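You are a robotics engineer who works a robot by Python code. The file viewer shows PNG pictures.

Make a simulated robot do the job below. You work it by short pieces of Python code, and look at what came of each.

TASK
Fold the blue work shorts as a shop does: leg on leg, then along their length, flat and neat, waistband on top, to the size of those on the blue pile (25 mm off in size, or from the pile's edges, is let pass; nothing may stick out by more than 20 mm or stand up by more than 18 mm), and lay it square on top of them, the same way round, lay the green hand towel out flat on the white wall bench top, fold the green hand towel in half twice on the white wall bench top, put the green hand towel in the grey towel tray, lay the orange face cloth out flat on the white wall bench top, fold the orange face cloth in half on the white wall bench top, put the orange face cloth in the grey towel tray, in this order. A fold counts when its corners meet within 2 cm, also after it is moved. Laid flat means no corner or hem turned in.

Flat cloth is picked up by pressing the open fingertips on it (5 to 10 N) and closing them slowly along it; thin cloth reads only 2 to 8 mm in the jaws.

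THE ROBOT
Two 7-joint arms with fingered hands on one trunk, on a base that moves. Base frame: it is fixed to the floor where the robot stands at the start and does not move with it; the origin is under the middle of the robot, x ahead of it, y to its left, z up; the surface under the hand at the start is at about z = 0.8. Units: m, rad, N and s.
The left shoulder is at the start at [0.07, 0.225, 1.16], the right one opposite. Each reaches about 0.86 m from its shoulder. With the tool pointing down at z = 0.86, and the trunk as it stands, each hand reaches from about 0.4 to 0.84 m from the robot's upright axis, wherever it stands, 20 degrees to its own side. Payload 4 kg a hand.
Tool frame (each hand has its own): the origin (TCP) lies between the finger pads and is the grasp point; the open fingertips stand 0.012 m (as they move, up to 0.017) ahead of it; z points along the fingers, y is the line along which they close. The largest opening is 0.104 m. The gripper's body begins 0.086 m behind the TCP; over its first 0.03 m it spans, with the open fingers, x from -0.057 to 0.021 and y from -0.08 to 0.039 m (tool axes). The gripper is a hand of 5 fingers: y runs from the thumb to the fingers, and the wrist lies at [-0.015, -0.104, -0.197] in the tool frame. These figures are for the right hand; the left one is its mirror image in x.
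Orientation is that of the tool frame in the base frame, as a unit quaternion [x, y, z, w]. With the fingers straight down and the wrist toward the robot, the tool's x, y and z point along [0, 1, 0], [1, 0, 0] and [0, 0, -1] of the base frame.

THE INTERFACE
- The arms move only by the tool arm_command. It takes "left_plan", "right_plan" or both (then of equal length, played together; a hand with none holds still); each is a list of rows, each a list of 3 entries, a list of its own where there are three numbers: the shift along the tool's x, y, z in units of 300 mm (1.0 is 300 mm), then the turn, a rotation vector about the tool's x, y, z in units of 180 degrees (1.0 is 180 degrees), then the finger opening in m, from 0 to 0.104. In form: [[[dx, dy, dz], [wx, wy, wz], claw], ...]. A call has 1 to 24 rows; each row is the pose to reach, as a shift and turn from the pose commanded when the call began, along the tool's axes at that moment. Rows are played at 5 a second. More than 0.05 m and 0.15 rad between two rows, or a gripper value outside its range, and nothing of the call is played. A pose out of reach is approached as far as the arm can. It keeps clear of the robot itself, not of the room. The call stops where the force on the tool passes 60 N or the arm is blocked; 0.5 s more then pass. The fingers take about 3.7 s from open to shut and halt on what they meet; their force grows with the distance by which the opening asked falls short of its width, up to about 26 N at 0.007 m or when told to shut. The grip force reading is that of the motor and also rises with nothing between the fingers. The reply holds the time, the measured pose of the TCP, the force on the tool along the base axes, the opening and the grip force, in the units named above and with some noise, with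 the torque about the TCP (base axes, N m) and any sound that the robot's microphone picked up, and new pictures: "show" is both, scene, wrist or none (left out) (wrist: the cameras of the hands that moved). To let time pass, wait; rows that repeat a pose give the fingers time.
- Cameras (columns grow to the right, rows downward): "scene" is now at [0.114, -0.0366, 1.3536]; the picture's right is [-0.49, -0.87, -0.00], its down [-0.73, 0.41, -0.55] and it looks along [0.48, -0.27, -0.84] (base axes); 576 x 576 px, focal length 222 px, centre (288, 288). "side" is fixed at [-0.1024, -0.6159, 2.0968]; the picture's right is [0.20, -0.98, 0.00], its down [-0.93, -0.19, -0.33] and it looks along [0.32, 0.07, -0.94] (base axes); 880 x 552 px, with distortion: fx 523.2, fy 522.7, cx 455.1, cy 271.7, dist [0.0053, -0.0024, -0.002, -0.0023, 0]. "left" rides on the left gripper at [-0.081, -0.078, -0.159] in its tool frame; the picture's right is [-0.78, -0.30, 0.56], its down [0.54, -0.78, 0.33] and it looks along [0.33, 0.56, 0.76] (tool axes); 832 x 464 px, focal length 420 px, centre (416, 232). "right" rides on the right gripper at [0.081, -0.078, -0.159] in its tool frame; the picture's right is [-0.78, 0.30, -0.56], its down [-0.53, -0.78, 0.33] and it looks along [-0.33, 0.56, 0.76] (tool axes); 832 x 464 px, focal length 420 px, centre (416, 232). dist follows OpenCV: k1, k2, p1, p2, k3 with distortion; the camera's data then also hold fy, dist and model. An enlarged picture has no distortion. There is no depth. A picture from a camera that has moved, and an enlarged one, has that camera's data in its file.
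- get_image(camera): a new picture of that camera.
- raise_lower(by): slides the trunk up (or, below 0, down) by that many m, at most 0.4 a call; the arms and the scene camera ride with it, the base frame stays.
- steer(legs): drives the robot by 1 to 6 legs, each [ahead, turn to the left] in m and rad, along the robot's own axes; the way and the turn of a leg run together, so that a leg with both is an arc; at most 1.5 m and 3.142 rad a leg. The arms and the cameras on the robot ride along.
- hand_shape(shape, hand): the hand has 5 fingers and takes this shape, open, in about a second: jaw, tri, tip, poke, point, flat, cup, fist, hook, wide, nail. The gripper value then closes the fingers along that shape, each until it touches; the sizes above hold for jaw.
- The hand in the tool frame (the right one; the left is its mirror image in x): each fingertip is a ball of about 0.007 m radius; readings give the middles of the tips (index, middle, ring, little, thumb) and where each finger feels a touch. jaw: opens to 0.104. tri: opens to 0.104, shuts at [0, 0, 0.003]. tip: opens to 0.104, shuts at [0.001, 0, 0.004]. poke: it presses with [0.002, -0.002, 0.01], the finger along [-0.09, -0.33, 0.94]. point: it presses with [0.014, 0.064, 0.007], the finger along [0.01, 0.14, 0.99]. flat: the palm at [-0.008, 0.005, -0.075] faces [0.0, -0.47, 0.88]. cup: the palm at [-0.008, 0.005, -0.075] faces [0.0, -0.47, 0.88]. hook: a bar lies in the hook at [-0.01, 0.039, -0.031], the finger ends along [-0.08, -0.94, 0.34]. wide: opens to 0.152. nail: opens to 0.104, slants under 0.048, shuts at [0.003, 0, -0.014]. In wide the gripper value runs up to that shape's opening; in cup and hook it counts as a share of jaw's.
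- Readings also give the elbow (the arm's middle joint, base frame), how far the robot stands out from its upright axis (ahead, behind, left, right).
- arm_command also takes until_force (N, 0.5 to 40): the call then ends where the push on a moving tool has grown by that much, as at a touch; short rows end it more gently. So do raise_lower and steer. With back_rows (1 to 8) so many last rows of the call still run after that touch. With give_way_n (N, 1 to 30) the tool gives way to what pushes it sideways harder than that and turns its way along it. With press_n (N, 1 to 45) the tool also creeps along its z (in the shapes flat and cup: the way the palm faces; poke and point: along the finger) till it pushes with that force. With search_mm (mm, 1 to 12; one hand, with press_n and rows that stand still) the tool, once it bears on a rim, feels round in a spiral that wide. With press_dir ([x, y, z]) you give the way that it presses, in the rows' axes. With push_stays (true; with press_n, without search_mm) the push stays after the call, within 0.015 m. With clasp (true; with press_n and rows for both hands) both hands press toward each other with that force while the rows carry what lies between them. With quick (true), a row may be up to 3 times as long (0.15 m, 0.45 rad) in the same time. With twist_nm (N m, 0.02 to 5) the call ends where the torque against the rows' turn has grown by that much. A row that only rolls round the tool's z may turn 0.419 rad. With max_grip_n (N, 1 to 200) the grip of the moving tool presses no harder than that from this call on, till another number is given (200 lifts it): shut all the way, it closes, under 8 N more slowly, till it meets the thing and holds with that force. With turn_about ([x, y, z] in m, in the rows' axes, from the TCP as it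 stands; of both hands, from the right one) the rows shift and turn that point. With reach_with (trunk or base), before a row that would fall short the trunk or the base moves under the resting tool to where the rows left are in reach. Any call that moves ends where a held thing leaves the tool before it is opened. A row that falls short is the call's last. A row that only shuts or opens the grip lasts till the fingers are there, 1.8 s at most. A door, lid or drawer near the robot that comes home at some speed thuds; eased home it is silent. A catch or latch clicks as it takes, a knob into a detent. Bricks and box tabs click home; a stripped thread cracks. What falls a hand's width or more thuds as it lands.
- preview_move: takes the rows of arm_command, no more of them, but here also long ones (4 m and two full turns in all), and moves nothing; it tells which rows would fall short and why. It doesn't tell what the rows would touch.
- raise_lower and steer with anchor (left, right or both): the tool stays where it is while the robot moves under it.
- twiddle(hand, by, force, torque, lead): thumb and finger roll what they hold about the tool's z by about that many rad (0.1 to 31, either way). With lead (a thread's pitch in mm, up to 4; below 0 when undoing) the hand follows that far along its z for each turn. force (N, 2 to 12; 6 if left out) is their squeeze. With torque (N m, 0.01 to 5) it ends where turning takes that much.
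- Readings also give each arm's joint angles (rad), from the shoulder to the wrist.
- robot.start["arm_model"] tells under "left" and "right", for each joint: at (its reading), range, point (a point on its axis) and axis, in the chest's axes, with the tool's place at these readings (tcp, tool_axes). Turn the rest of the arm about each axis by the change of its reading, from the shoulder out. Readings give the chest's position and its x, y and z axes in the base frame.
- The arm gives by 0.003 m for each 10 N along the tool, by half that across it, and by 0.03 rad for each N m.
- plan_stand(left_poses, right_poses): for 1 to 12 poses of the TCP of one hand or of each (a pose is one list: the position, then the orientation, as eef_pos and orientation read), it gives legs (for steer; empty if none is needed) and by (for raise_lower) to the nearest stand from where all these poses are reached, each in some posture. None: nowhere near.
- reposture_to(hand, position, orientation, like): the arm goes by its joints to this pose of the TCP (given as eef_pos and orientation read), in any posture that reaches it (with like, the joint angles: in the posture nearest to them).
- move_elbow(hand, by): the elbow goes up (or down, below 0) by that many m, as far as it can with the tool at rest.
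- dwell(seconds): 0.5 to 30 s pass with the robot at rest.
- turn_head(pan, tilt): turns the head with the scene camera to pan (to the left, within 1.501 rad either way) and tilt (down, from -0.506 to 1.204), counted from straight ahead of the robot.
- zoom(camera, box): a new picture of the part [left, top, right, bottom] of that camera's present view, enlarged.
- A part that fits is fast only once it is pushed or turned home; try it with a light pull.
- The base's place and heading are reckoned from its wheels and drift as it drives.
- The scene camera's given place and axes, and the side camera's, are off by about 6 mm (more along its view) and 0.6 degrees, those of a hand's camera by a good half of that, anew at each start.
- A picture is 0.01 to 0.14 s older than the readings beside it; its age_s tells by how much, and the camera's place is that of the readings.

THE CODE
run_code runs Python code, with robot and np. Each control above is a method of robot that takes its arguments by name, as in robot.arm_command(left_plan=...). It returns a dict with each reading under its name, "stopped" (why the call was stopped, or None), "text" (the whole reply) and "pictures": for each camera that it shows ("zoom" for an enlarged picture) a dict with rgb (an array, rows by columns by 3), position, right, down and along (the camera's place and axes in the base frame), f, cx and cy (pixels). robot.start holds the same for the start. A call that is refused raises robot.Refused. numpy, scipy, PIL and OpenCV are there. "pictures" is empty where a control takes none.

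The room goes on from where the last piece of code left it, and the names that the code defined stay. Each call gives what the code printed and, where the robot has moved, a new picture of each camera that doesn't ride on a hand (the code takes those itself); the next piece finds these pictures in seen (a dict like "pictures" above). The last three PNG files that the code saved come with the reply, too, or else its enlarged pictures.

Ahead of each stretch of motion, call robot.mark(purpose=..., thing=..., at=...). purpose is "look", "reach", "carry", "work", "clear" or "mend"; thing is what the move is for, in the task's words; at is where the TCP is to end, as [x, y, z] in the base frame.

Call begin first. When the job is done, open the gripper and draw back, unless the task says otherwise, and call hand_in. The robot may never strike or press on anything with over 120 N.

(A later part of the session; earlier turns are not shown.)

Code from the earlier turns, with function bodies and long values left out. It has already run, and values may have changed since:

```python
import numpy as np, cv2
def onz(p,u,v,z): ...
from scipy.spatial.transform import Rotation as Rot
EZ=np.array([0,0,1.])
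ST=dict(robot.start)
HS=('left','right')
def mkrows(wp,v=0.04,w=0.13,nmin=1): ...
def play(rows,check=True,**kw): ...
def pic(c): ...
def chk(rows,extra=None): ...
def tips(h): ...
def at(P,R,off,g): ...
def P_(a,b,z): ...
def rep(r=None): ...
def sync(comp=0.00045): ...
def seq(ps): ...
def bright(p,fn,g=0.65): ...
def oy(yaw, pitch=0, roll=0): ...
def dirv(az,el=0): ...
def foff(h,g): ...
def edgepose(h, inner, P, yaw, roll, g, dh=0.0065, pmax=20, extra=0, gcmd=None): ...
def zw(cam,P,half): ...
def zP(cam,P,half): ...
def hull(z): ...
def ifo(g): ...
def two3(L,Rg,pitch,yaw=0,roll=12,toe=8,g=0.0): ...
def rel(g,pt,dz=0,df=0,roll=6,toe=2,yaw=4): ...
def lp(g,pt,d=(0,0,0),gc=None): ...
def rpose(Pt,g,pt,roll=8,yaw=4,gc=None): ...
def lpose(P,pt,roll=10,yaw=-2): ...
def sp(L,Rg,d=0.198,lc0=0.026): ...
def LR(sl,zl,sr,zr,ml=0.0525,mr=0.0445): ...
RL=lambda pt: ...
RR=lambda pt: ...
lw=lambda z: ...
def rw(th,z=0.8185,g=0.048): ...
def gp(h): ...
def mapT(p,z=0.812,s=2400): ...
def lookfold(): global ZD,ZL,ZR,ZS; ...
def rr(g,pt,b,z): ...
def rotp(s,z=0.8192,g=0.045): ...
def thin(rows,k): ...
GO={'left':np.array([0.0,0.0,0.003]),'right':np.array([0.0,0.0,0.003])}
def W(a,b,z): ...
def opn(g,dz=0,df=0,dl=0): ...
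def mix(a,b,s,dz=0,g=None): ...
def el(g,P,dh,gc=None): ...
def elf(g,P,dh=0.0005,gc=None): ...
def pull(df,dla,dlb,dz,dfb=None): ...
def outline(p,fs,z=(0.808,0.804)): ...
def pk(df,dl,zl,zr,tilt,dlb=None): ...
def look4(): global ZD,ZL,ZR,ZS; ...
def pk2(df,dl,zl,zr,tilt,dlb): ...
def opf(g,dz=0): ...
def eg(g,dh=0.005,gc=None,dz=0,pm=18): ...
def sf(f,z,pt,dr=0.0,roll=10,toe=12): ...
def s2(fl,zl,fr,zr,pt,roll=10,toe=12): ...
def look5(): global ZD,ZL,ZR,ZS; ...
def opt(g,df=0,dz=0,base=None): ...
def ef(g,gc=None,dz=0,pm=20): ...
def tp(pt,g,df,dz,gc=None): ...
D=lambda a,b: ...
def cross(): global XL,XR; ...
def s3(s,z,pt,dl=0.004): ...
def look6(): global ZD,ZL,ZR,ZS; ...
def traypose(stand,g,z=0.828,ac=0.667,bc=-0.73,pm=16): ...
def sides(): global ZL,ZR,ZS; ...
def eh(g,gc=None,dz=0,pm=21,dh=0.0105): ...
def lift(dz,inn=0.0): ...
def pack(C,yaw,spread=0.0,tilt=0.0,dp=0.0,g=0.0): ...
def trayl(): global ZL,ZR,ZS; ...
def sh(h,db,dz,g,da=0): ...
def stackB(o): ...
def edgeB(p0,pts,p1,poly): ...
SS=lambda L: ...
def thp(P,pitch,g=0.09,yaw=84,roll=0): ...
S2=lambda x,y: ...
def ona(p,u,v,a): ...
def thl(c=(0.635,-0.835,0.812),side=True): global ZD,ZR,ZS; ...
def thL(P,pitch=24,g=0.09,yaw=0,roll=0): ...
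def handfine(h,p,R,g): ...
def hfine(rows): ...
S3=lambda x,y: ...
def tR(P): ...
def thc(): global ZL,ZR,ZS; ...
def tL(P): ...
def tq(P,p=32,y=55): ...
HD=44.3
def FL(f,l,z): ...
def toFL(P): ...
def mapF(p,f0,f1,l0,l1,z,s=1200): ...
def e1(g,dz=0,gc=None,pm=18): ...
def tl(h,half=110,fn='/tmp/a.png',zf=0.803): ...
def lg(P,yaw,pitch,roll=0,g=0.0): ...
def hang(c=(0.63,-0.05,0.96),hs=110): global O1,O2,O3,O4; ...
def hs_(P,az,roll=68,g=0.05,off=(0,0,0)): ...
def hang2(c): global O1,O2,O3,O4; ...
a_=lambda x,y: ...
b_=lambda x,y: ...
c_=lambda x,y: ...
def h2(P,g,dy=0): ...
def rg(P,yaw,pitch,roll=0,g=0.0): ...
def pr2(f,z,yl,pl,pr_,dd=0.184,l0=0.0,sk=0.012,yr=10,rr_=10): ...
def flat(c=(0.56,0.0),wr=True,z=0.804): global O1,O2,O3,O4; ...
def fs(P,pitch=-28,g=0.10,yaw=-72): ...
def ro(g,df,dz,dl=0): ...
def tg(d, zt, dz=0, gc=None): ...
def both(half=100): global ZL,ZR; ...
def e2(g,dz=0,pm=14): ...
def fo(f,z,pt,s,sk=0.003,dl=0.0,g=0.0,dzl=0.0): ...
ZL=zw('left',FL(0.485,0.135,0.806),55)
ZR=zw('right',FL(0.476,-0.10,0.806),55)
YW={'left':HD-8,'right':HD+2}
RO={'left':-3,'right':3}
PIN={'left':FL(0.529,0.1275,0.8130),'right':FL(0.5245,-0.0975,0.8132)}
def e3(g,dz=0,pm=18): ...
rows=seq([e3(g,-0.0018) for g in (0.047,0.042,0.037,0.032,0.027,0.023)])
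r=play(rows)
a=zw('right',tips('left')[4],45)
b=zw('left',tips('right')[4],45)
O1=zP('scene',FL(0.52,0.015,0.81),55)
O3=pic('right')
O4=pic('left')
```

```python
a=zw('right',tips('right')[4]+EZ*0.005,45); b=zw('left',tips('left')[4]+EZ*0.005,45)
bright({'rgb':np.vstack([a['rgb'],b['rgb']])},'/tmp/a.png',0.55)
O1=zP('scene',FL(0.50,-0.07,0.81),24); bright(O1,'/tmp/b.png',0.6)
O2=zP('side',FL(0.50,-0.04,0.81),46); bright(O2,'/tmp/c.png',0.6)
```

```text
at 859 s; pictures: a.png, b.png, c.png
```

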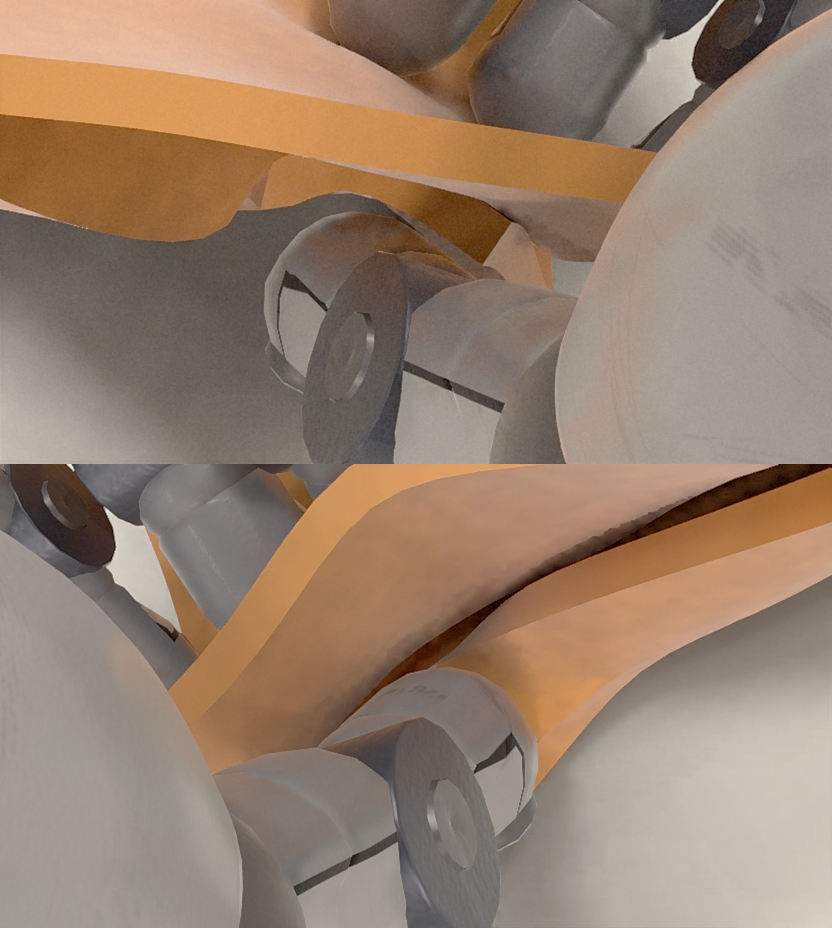

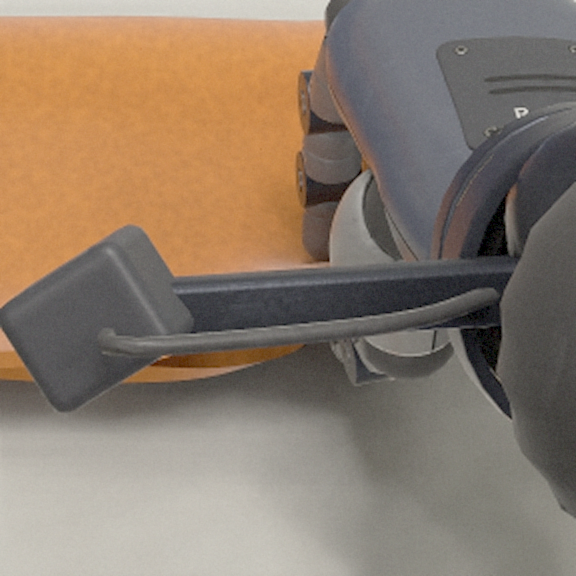

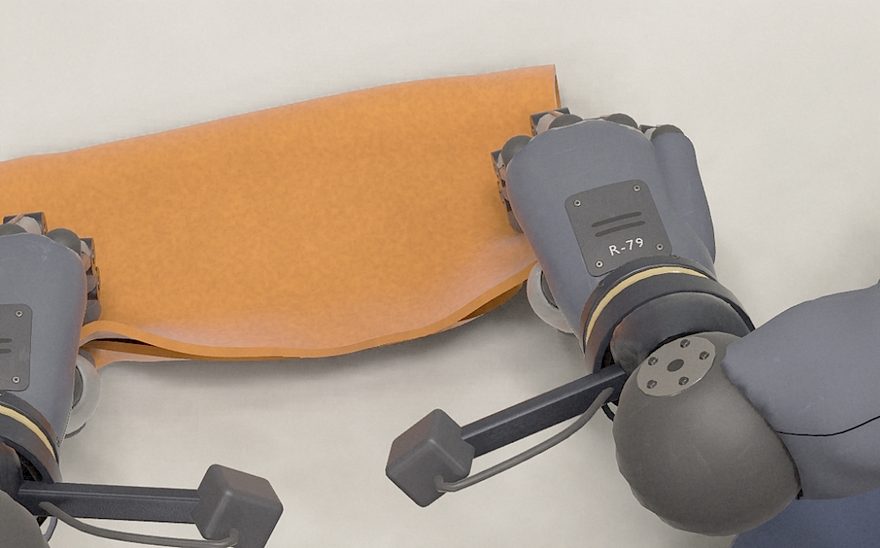

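```python
ZRa=a; ZLa=b
flat((0.54,0.015),wr=False)
for nm,Z,pts in (('R',ZRa,[(500,213),(345,180),(400,200),(270,185),(170,240),(10,208)]),('L',ZLa,[(440,665-464),(520,610-464),(350,715-464),(700,545-464)])):
    for u,v in pts: print(nm,(u,v),[toFL(onz(Z,u,v,z)).round(3)[:2].tolist() for z in (0.803,0.812,0.82,0.83)])
```

```text
R (500, 213) [[0.512, -0.101], [0.505, -0.096], [0.5, -0.092], [0.492, -0.087]]
R (345, 180) [[0.506, -0.084], [0.5, -0.081], [0.494, -0.077], [0.487, -0.073]]
R (400, 200) [[0.507, -0.09], [0.501, -0.086], [0.495, -0.082], [0.489, -0.078]]
R (270, 185) [[0.501, -0.078], [0.495, -0.074], [0.49, -0.071], [0.484, -0.067]]
R (170, 240) [[0.491, -0.071], [0.486, -0.068], [0.481, -0.065], [0.475, -0.062]]
R (10, 208) [[0.487, -0.057], [0.482, -0.055], [0.477, -0.053], [0.471, -0.05]]
L (440, 201) [[0.511, 0.12], [0.505, 0.117], [0.499, 0.114], [0.492, 0.11]]
L (520, 146) [[0.511, 0.111], [0.504, 0.108], [0.499, 0.105], [0.491, 0.102]]
L (350, 251) [[0.513, 0.131], [0.506, 0.126], [0.5, 0.123], [0.493, 0.118]]
L (700, 81) [[0.505, 0.093], [0.499, 0.091], [0.493, 0.089], [0.486, 0.087]]
at 859 s; pictures: a.png, b.png
```

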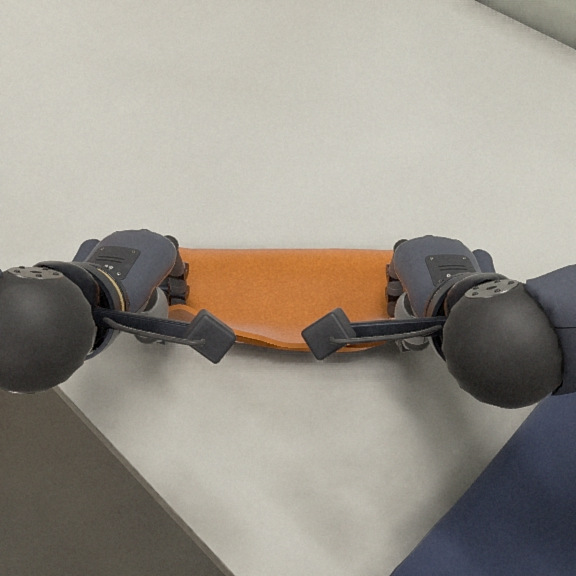

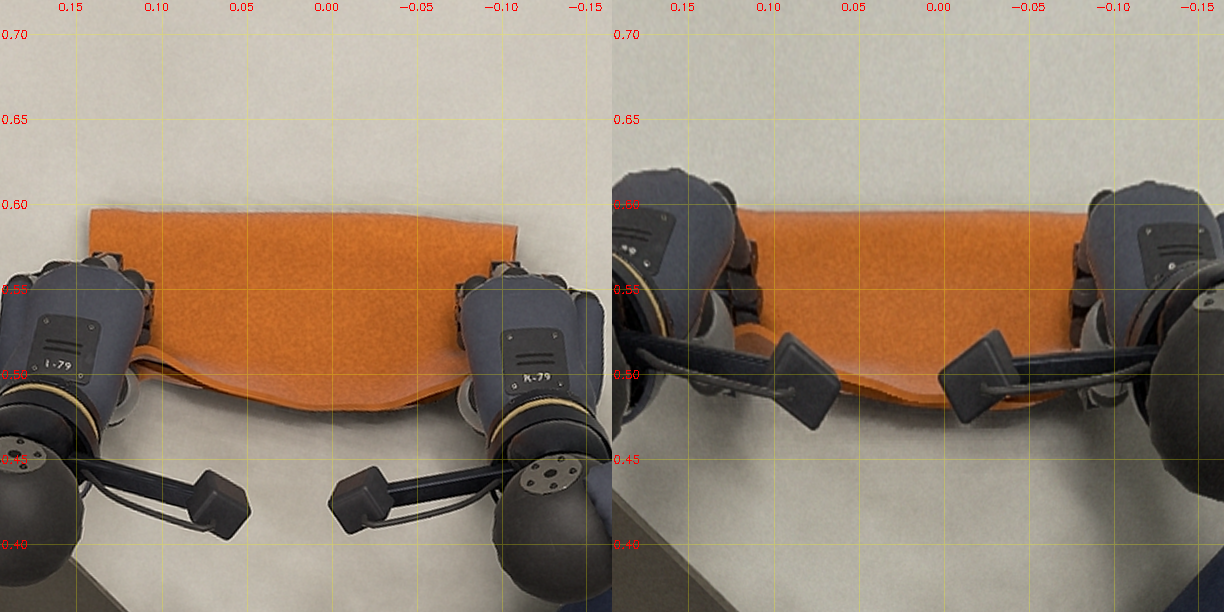

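```python
rows={h:[(e3(0.019,-0.0018)[h][0],e3(0.019,-0.0018)[h][1],0.016)]+[(e3(0.016,-0.0018)[h][0],e3(0.016,-0.0018)[h][1],g) for g in (0.011,0.005,0,0,0)] for h in HS}
r=play(rows); rep(r)
a=zw('right',tips('right')[4]+EZ*0.005,65); b=zw('left',tips('left')[4]+EZ*0.005,65)
for h in HS: print(h,np.array([toFL(x) for x in tips(h)]).round(4).tolist())
bright({'rgb':np.vstack([b['rgb'],a['rgb']])},'/tmp/a.png',0.6)
```

```text
left [ 0.3101 -0.2736  0.8155] F [ 0.8 -0.9  4.7] open 0.0065 gf 26.0 q [ 1.39  0.78 -1.96  2.09  0.25 -1.06  1.7 ]
right [ 0.4504 -0.422   0.8146] F [-2.  -0.8  5.4] open 0.0072 gf 25.8 q [ 1.46  0.59 -2.05  2.06  0.29 -1.23  1.9 ]
t 861.5 stopped None chest [ 0.027 -0.718  1.16 ] hd 44.3
left [[0.5206, 0.109, 0.8125], [0.5248, 0.1266, 0.8124], [0.5206, 0.1435, 0.8148], [0.5236, 0.1601, 0.8271], [0.5072, 0.1153, 0.8142]]
right [[0.5209, -0.0799, 0.8138], [0.5193, -0.0971, 0.8127], [0.5162, -0.1149, 0.8145], [0.5167, -0.1304, 0.8251], [0.5027, -0.0857, 0.813]]
at 862 s; pictures: scene, side, a.png
```

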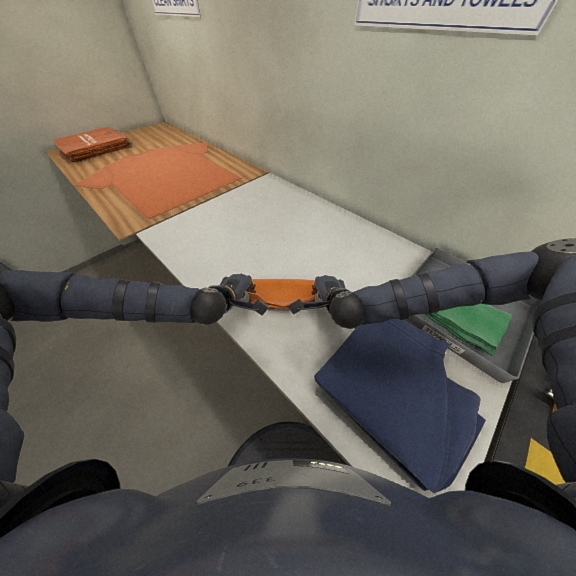

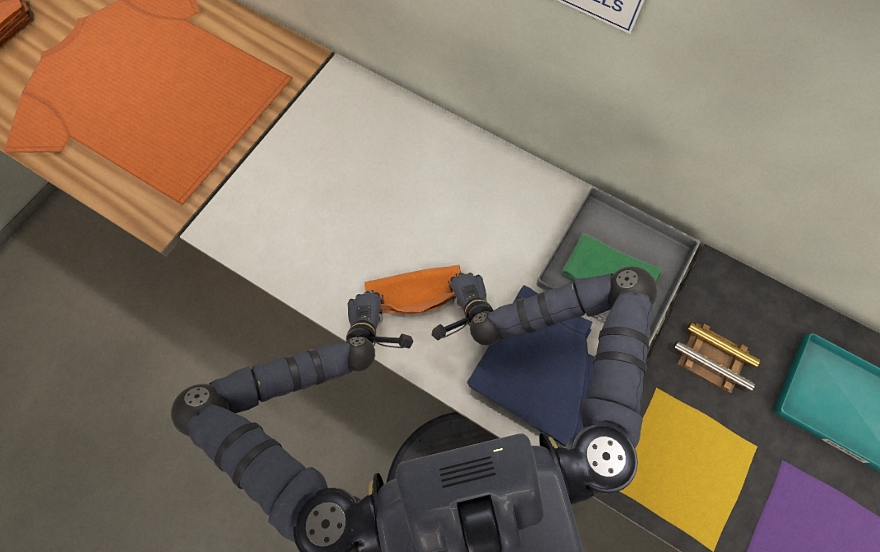

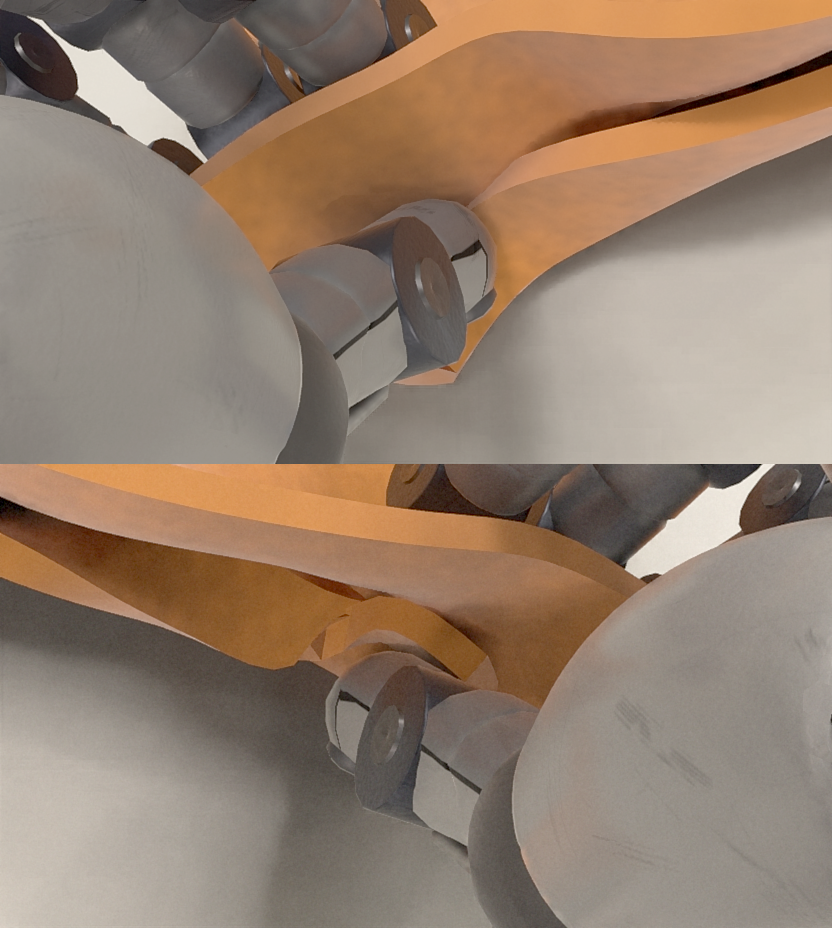

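```python
print('corner L?',toFL(onz(b,455,378,0.803)).round(4),toFL(onz(b,395,382,0.803)).round(4),toFL(onz(b,540,275,0.803)).round(4))
sync()
for h in HS:
    t=tips(h); GO[h]=Rot.from_quat(ST[h+'_orientation']).inv().apply((t[0]+t[1]+2*t[4])/4-np.array(ST[h+'_eef_pos']))
print({h:toFL(gp(h)).round(4) for h in HS})
G0={h:toFL(gp(h)) for h in HS}
def co(df,z,pt,ds=0.0,g=0.0):
    return {h:at(FL(G0[h][0]+df,G0[h][1]+ds*(1 if h=='left' else -1),z),oy(YW[h],pt,RO[h]),GO[h],g) for h in HS}
ps=[co(0.001,0.822,18),co(0.006,0.842,30)]
rows=mkrows(seq(ps),v=0.006,w=0.06); print(len(rows['left']),chk(rows),hfine(rows).min())
robot.mark(purpose='carry',thing='folded orange face cloth',at=list(map(float,P_(0.80,-0.84,0.86))))
r=play(rows); rep(r)
a=zw('right',tips('right')[4]-EZ*0.005,80); b=zw('left',tips('left')[4]-EZ*0.005,80)
flat((0.54,0.015))
bright({'rgb':np.vstack([b['rgb'],a['rgb']])},'/tmp/d.png',0.6)
```

```text
corner L? [0.4981 0.1245 0.803 ] [0.5029 0.1326 0.803 ] [0.5032 0.1084 0.803 ]
{'left': array([0.5149, 0.1165, 0.8112]), 'right': array([ 0.5114, -0.0871,  0.8107])}
6 every row is in reach 0.023
left [ 0.3132 -0.2693  0.8409] F [-1.1  2.7 -0.1] open 0.0 gf 26.2 q [ 1.26  0.83 -1.96  2.17 -0.24 -1.2   1.87]
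right [ 0.4552 -0.4185  0.8419] F [-0.8 -1.4 -0.5] open 0.0027 gf 25.8 q [ 1.39  0.59 -2.11  2.14 -0.11 -1.46  2.03]
t 865.2 stopped None chest [ 0.028 -0.717  1.159] hd 44.3
at 865 s; pictures: scene, side, b.png, c.png, d.png
```

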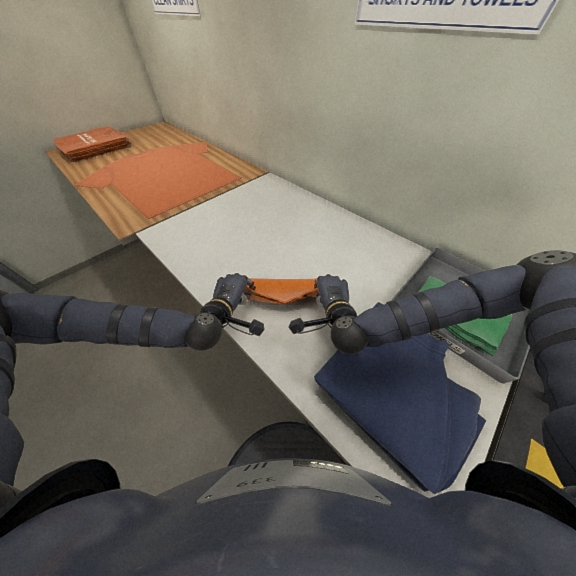

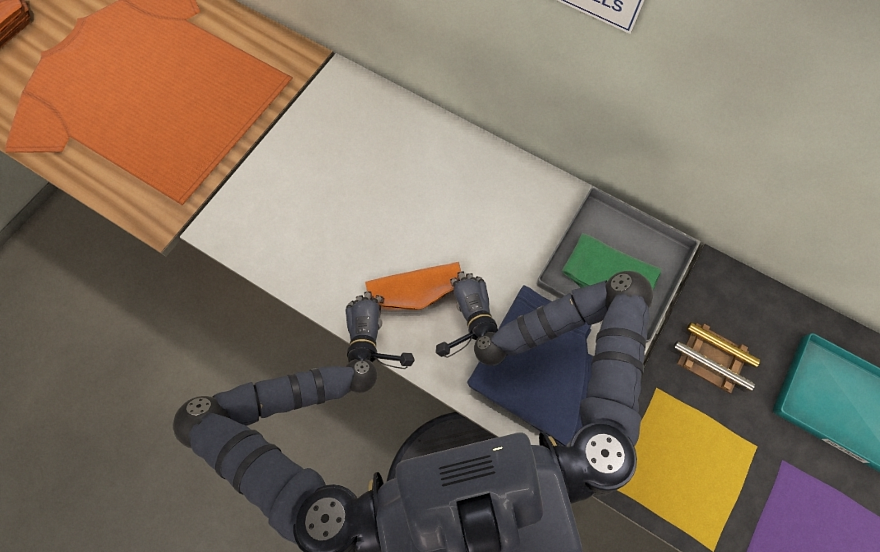

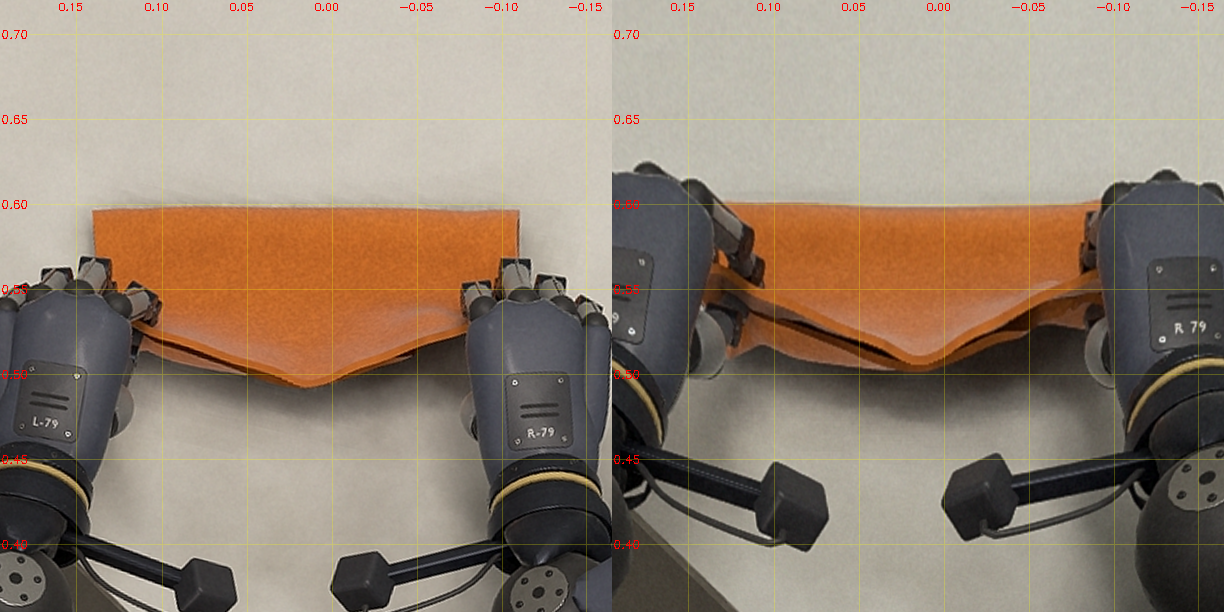

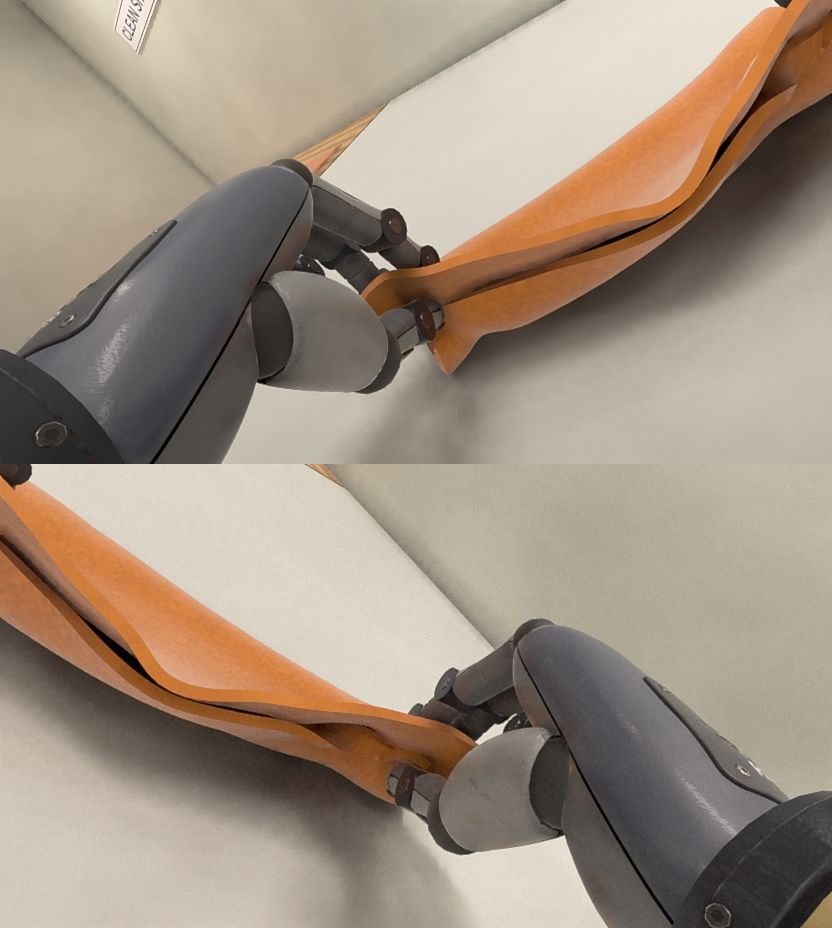

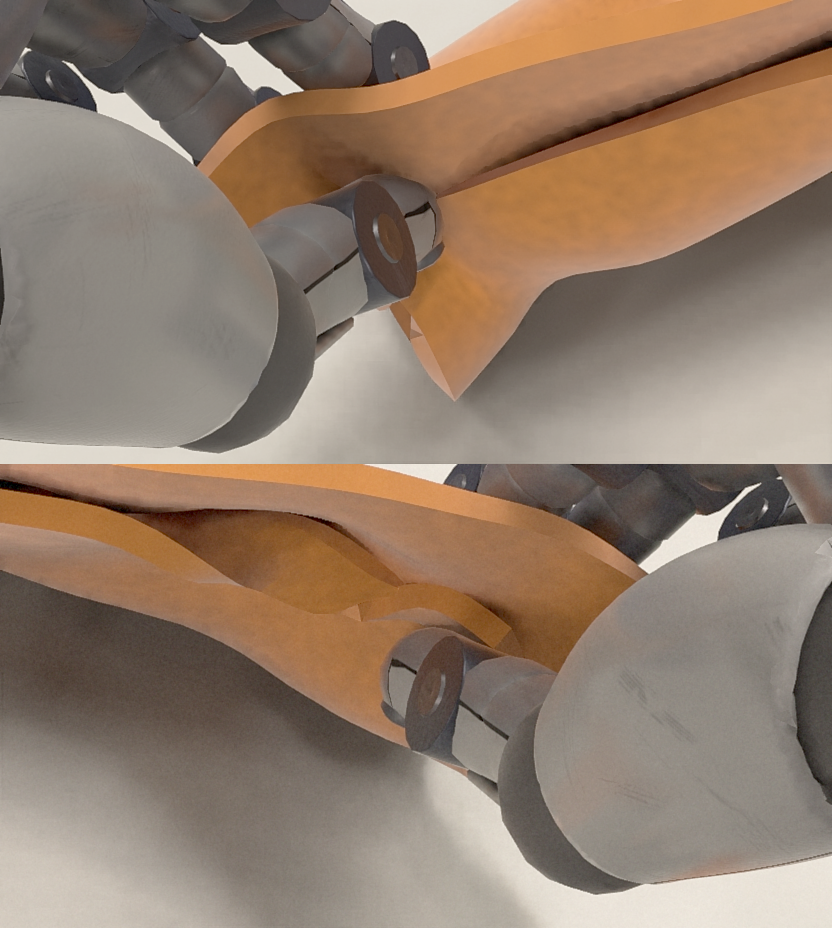

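```python
PIN={'left':FL(0.5255,0.1265,0.8150),'right':FL(0.5215,-0.0975,0.8150)}
def e4(g,pt,dz=0,df=0,gc=None):
    o={}
    for h in HS:
        w=at(PIN[h]+EZ*dz+dirv(HD)*df,oy(YW[h],pt,RO[h]),foff(h,g),g); o[h]=(w[0],w[1],g if gc is None else gc)
    return o
rows=mkrows(seq([co(0.002,0.826,20),co(0.0,0.8155,13)]),v=0.007,w=0.07)
ex=seq([e4(0.008,11,0.001),e4(0.014,9),e4(0.020,7),e4(0.026,6),e4(0.032,5),e4(0.038,4.5),e4(0.044,4),e4(0.050,4),e4(0.054,4),e4(0.054,4)])
rows={h:rows[h]+ex[h] for h in HS}; print(len(rows['left']),chk(rows),hfine(rows).min())
robot.mark(purpose='mend',thing='near corners of the folded orange face cloth',at=rows['right'][-1][0].tolist())
r=play(rows); rep(r); flat((0.54,0.015)); both(90)
```

```text
15 every row is in reach 0.021
left [ 0.292  -0.2856  0.816 ] F [1.1 1.8 3.2] open 0.0555 gf 0.1 q [ 1.44  0.79 -1.96  2.12  0.44 -1.07  1.63]
right [ 0.4367 -0.4385  0.8172] F [1.2 0.8 1.7] open 0.0562 gf 0.0 q [ 1.49  0.61 -2.02  2.09  0.48 -1.22  1.83]
t 868.6 stopped None chest [ 0.028 -0.717  1.16 ] hd 44.3
left [[0.5234, 0.1102, 0.8151], [0.529, 0.1271, 0.8142], [0.5282, 0.145, 0.8169], [0.5315, 0.1599, 0.8282], [0.4568, 0.1262, 0.8103]]
right [[0.5221, -0.0819, 0.8156], [0.5241, -0.099, 0.8145], [0.5222, -0.1155, 0.8177], [0.5237, -0.1316, 0.8294], [0.4525, -0.0893, 0.8115]]
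at 869 s; pictures: scene, side, b.png, c.png, a.png
```

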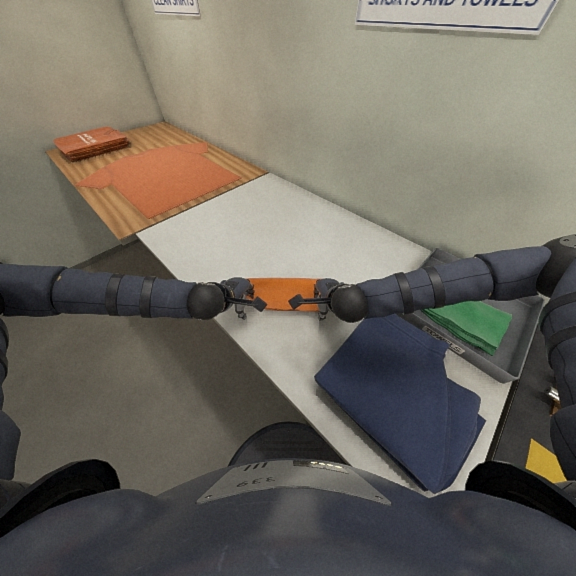

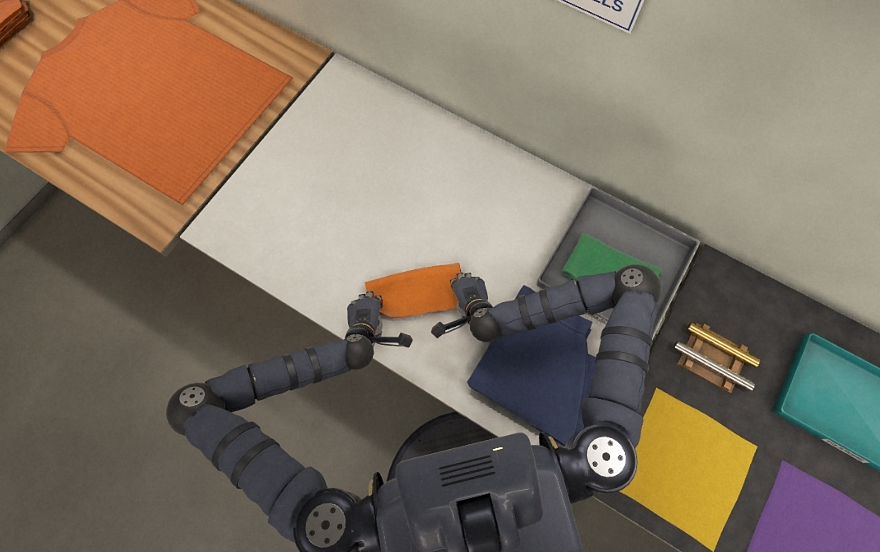

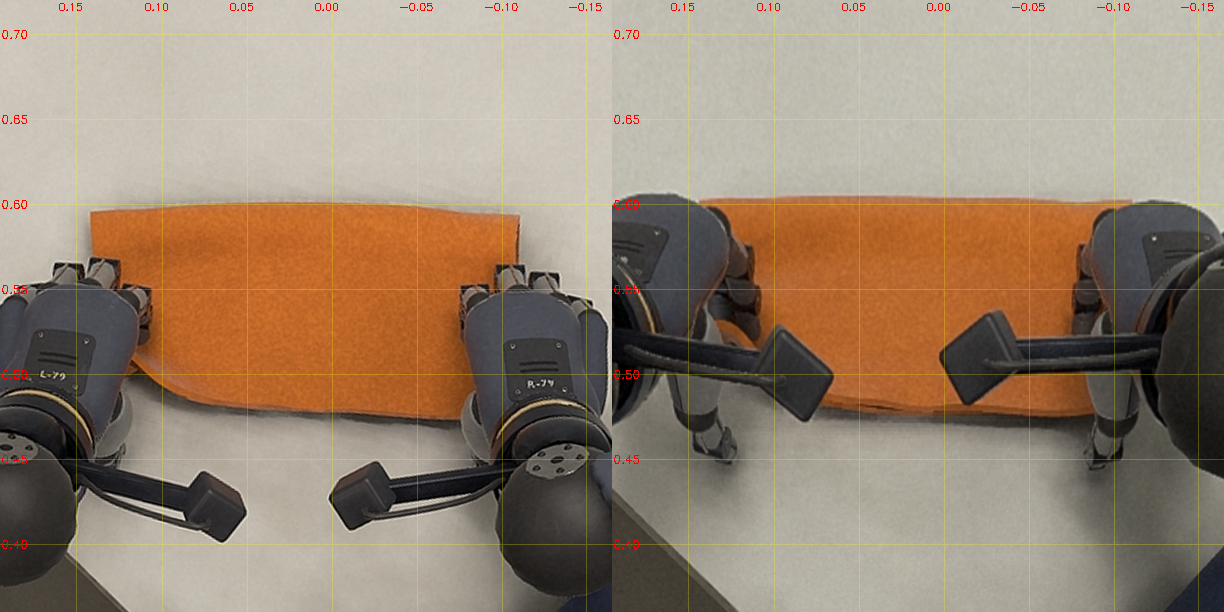

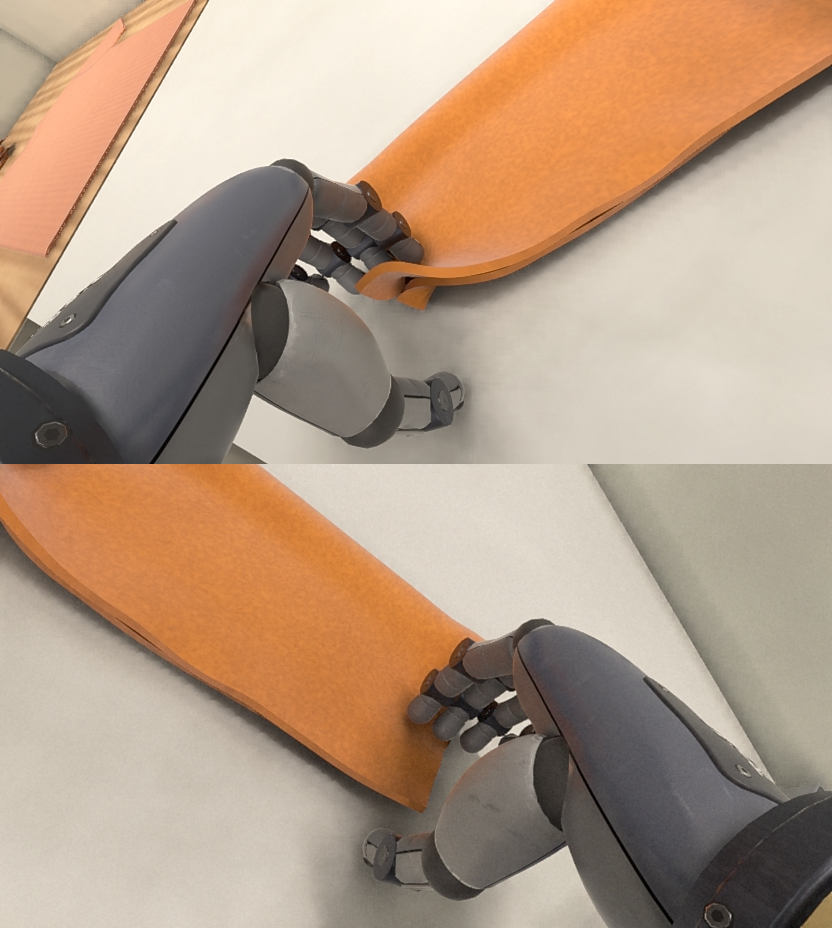

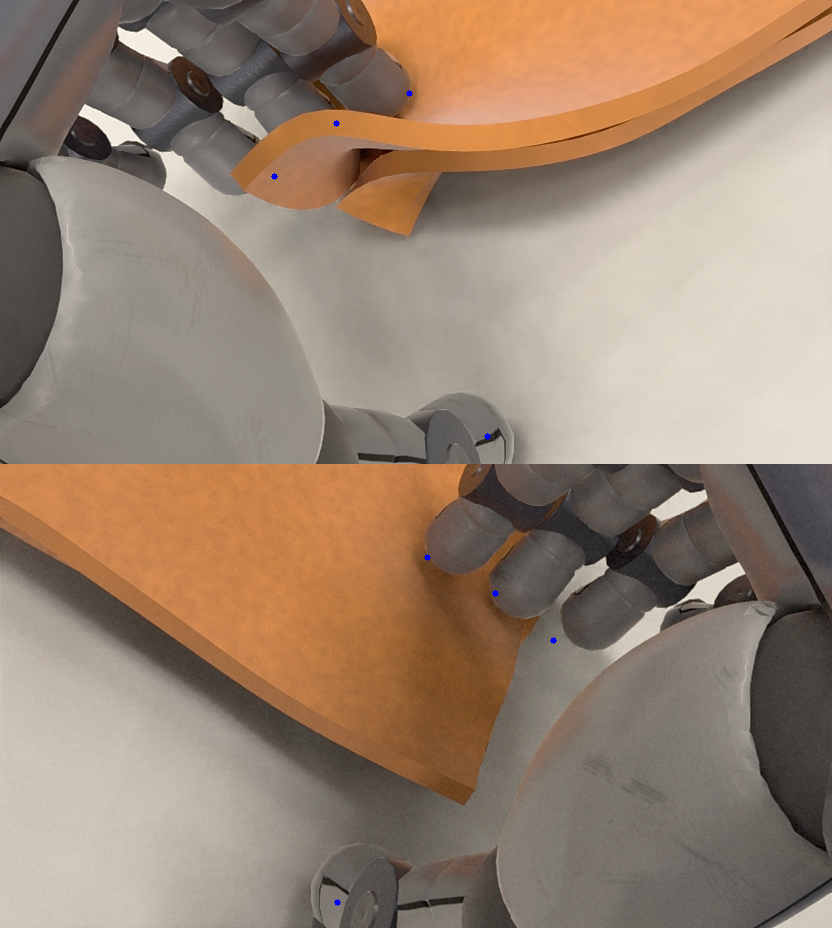

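```python
print('R top corner',toFL(onz(ZR,470,795-464,0.805)).round(4),toFL(onz(ZR,470,795-464,0.810)).round(4))
print('L bulge',toFL(onz(ZL,410,235,0.802)).round(4))
a=zw('right',FL(0.48,-0.085,0.806),45); b=zw('left',FL(0.505,0.125,0.815),45)
bright({'rgb':np.vstack([b['rgb'],a['rgb']])},'/tmp/a.png',0.55)
c=zw('left',FL(0.48,-0.04,0.806),60); d=zw('right',FL(0.48,0.03,0.806),70)
bright({'rgb':np.vstack([c['rgb'],d['rgb']])},'/tmp/b.png',0.55)
O1=zP('scene',FL(0.49,0.015,0.81),50); bright(O1,'/tmp/c.png',0.6)
```

```text
R top corner [ 0.4805 -0.1061  0.805 ] [ 0.478  -0.1034  0.81  ]
L bulge [0.4973 0.1235 0.802 ]
at 869 s; pictures: a.png, b.png, c.png
```

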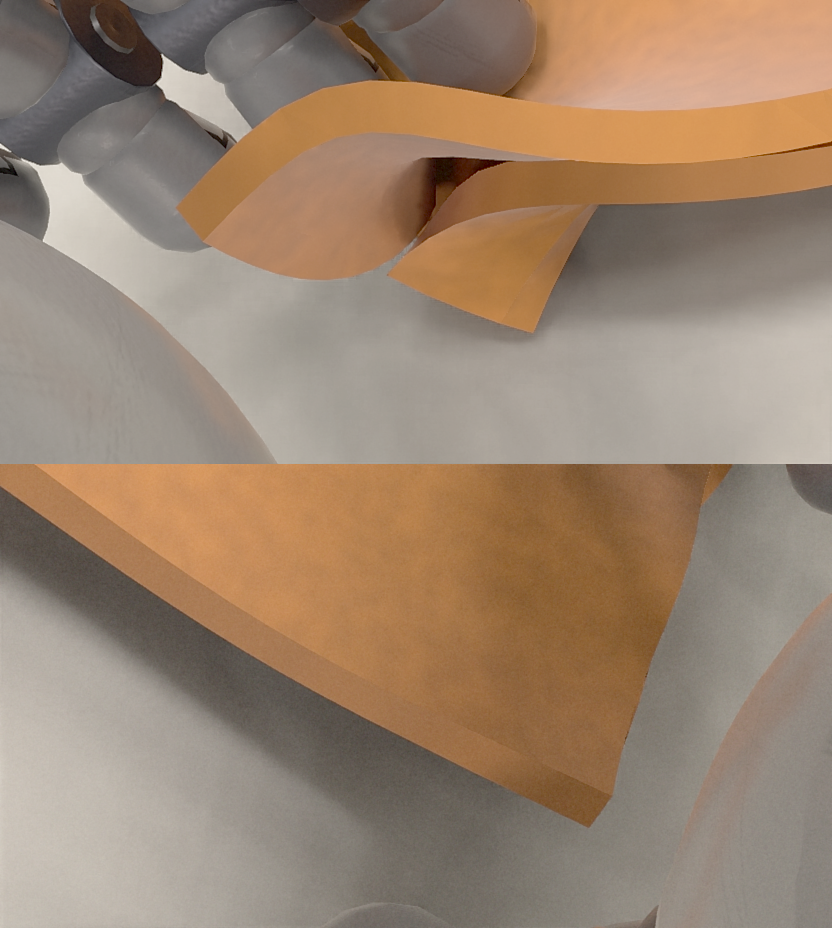

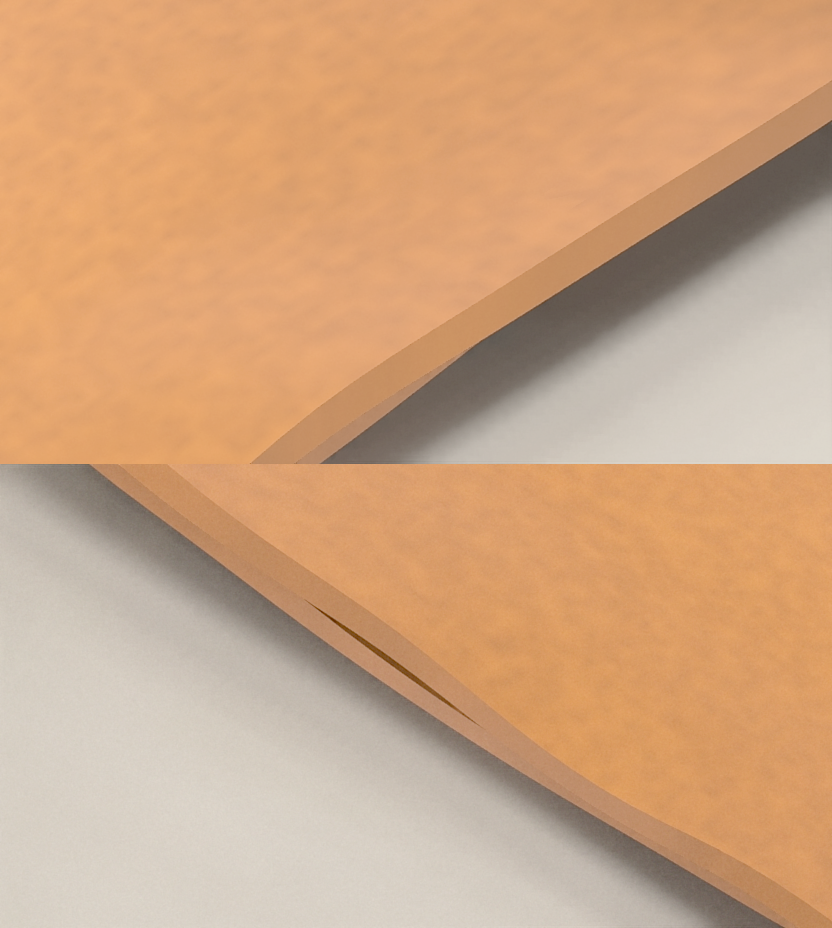

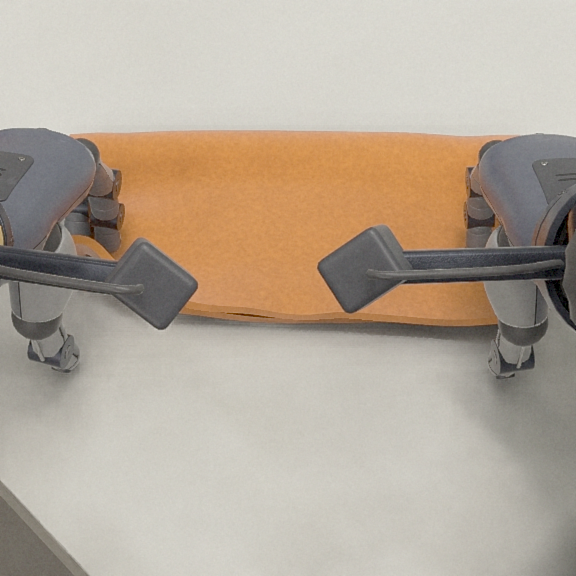

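```python
ps=[e4(0.054,8,0.008,-0.002),e4(0.056,18,0.03,-0.008)]
rows=mkrows(seq(ps),v=0.007,w=0.06); print(len(rows['left']),hfine(rows).min())
robot.mark(purpose='mend',thing='near corners of the folded orange face cloth',at=rows['right'][-1][0].tolist())
r=play(rows); rep(r); flat((0.54,0.015)); both(90)
```

```text
5 0.023
left [ 0.2853 -0.2914  0.8368] F [-0.4 -0.5  0.3] open 0.0551 gf 0.1 q [ 1.35  0.85 -1.98  2.25  0.04 -1.2   1.78]
right [ 0.4304 -0.4442  0.8379] F [-0.3 -0.8 -0.5] open 0.0555 gf 0.0 q [ 1.45  0.61 -2.08  2.22  0.15 -1.41  1.99]
t 870.4 stopped None chest [ 0.028 -0.717  1.16 ] hd 44.3
left [[0.5151, 0.1114, 0.8445], [0.5174, 0.1276, 0.8428], [0.5187, 0.1447, 0.8457], [0.5182, 0.1599, 0.8572], [0.4493, 0.1272, 0.8231]]
right [[0.513, -0.0817, 0.8448], [0.5139, -0.0987, 0.844], [0.5126, -0.1153, 0.8465], [0.5125, -0.131, 0.8585], [0.4446, -0.0897, 0.8247]]
at 870 s; pictures: scene, side, b.png, c.png, a.png
```

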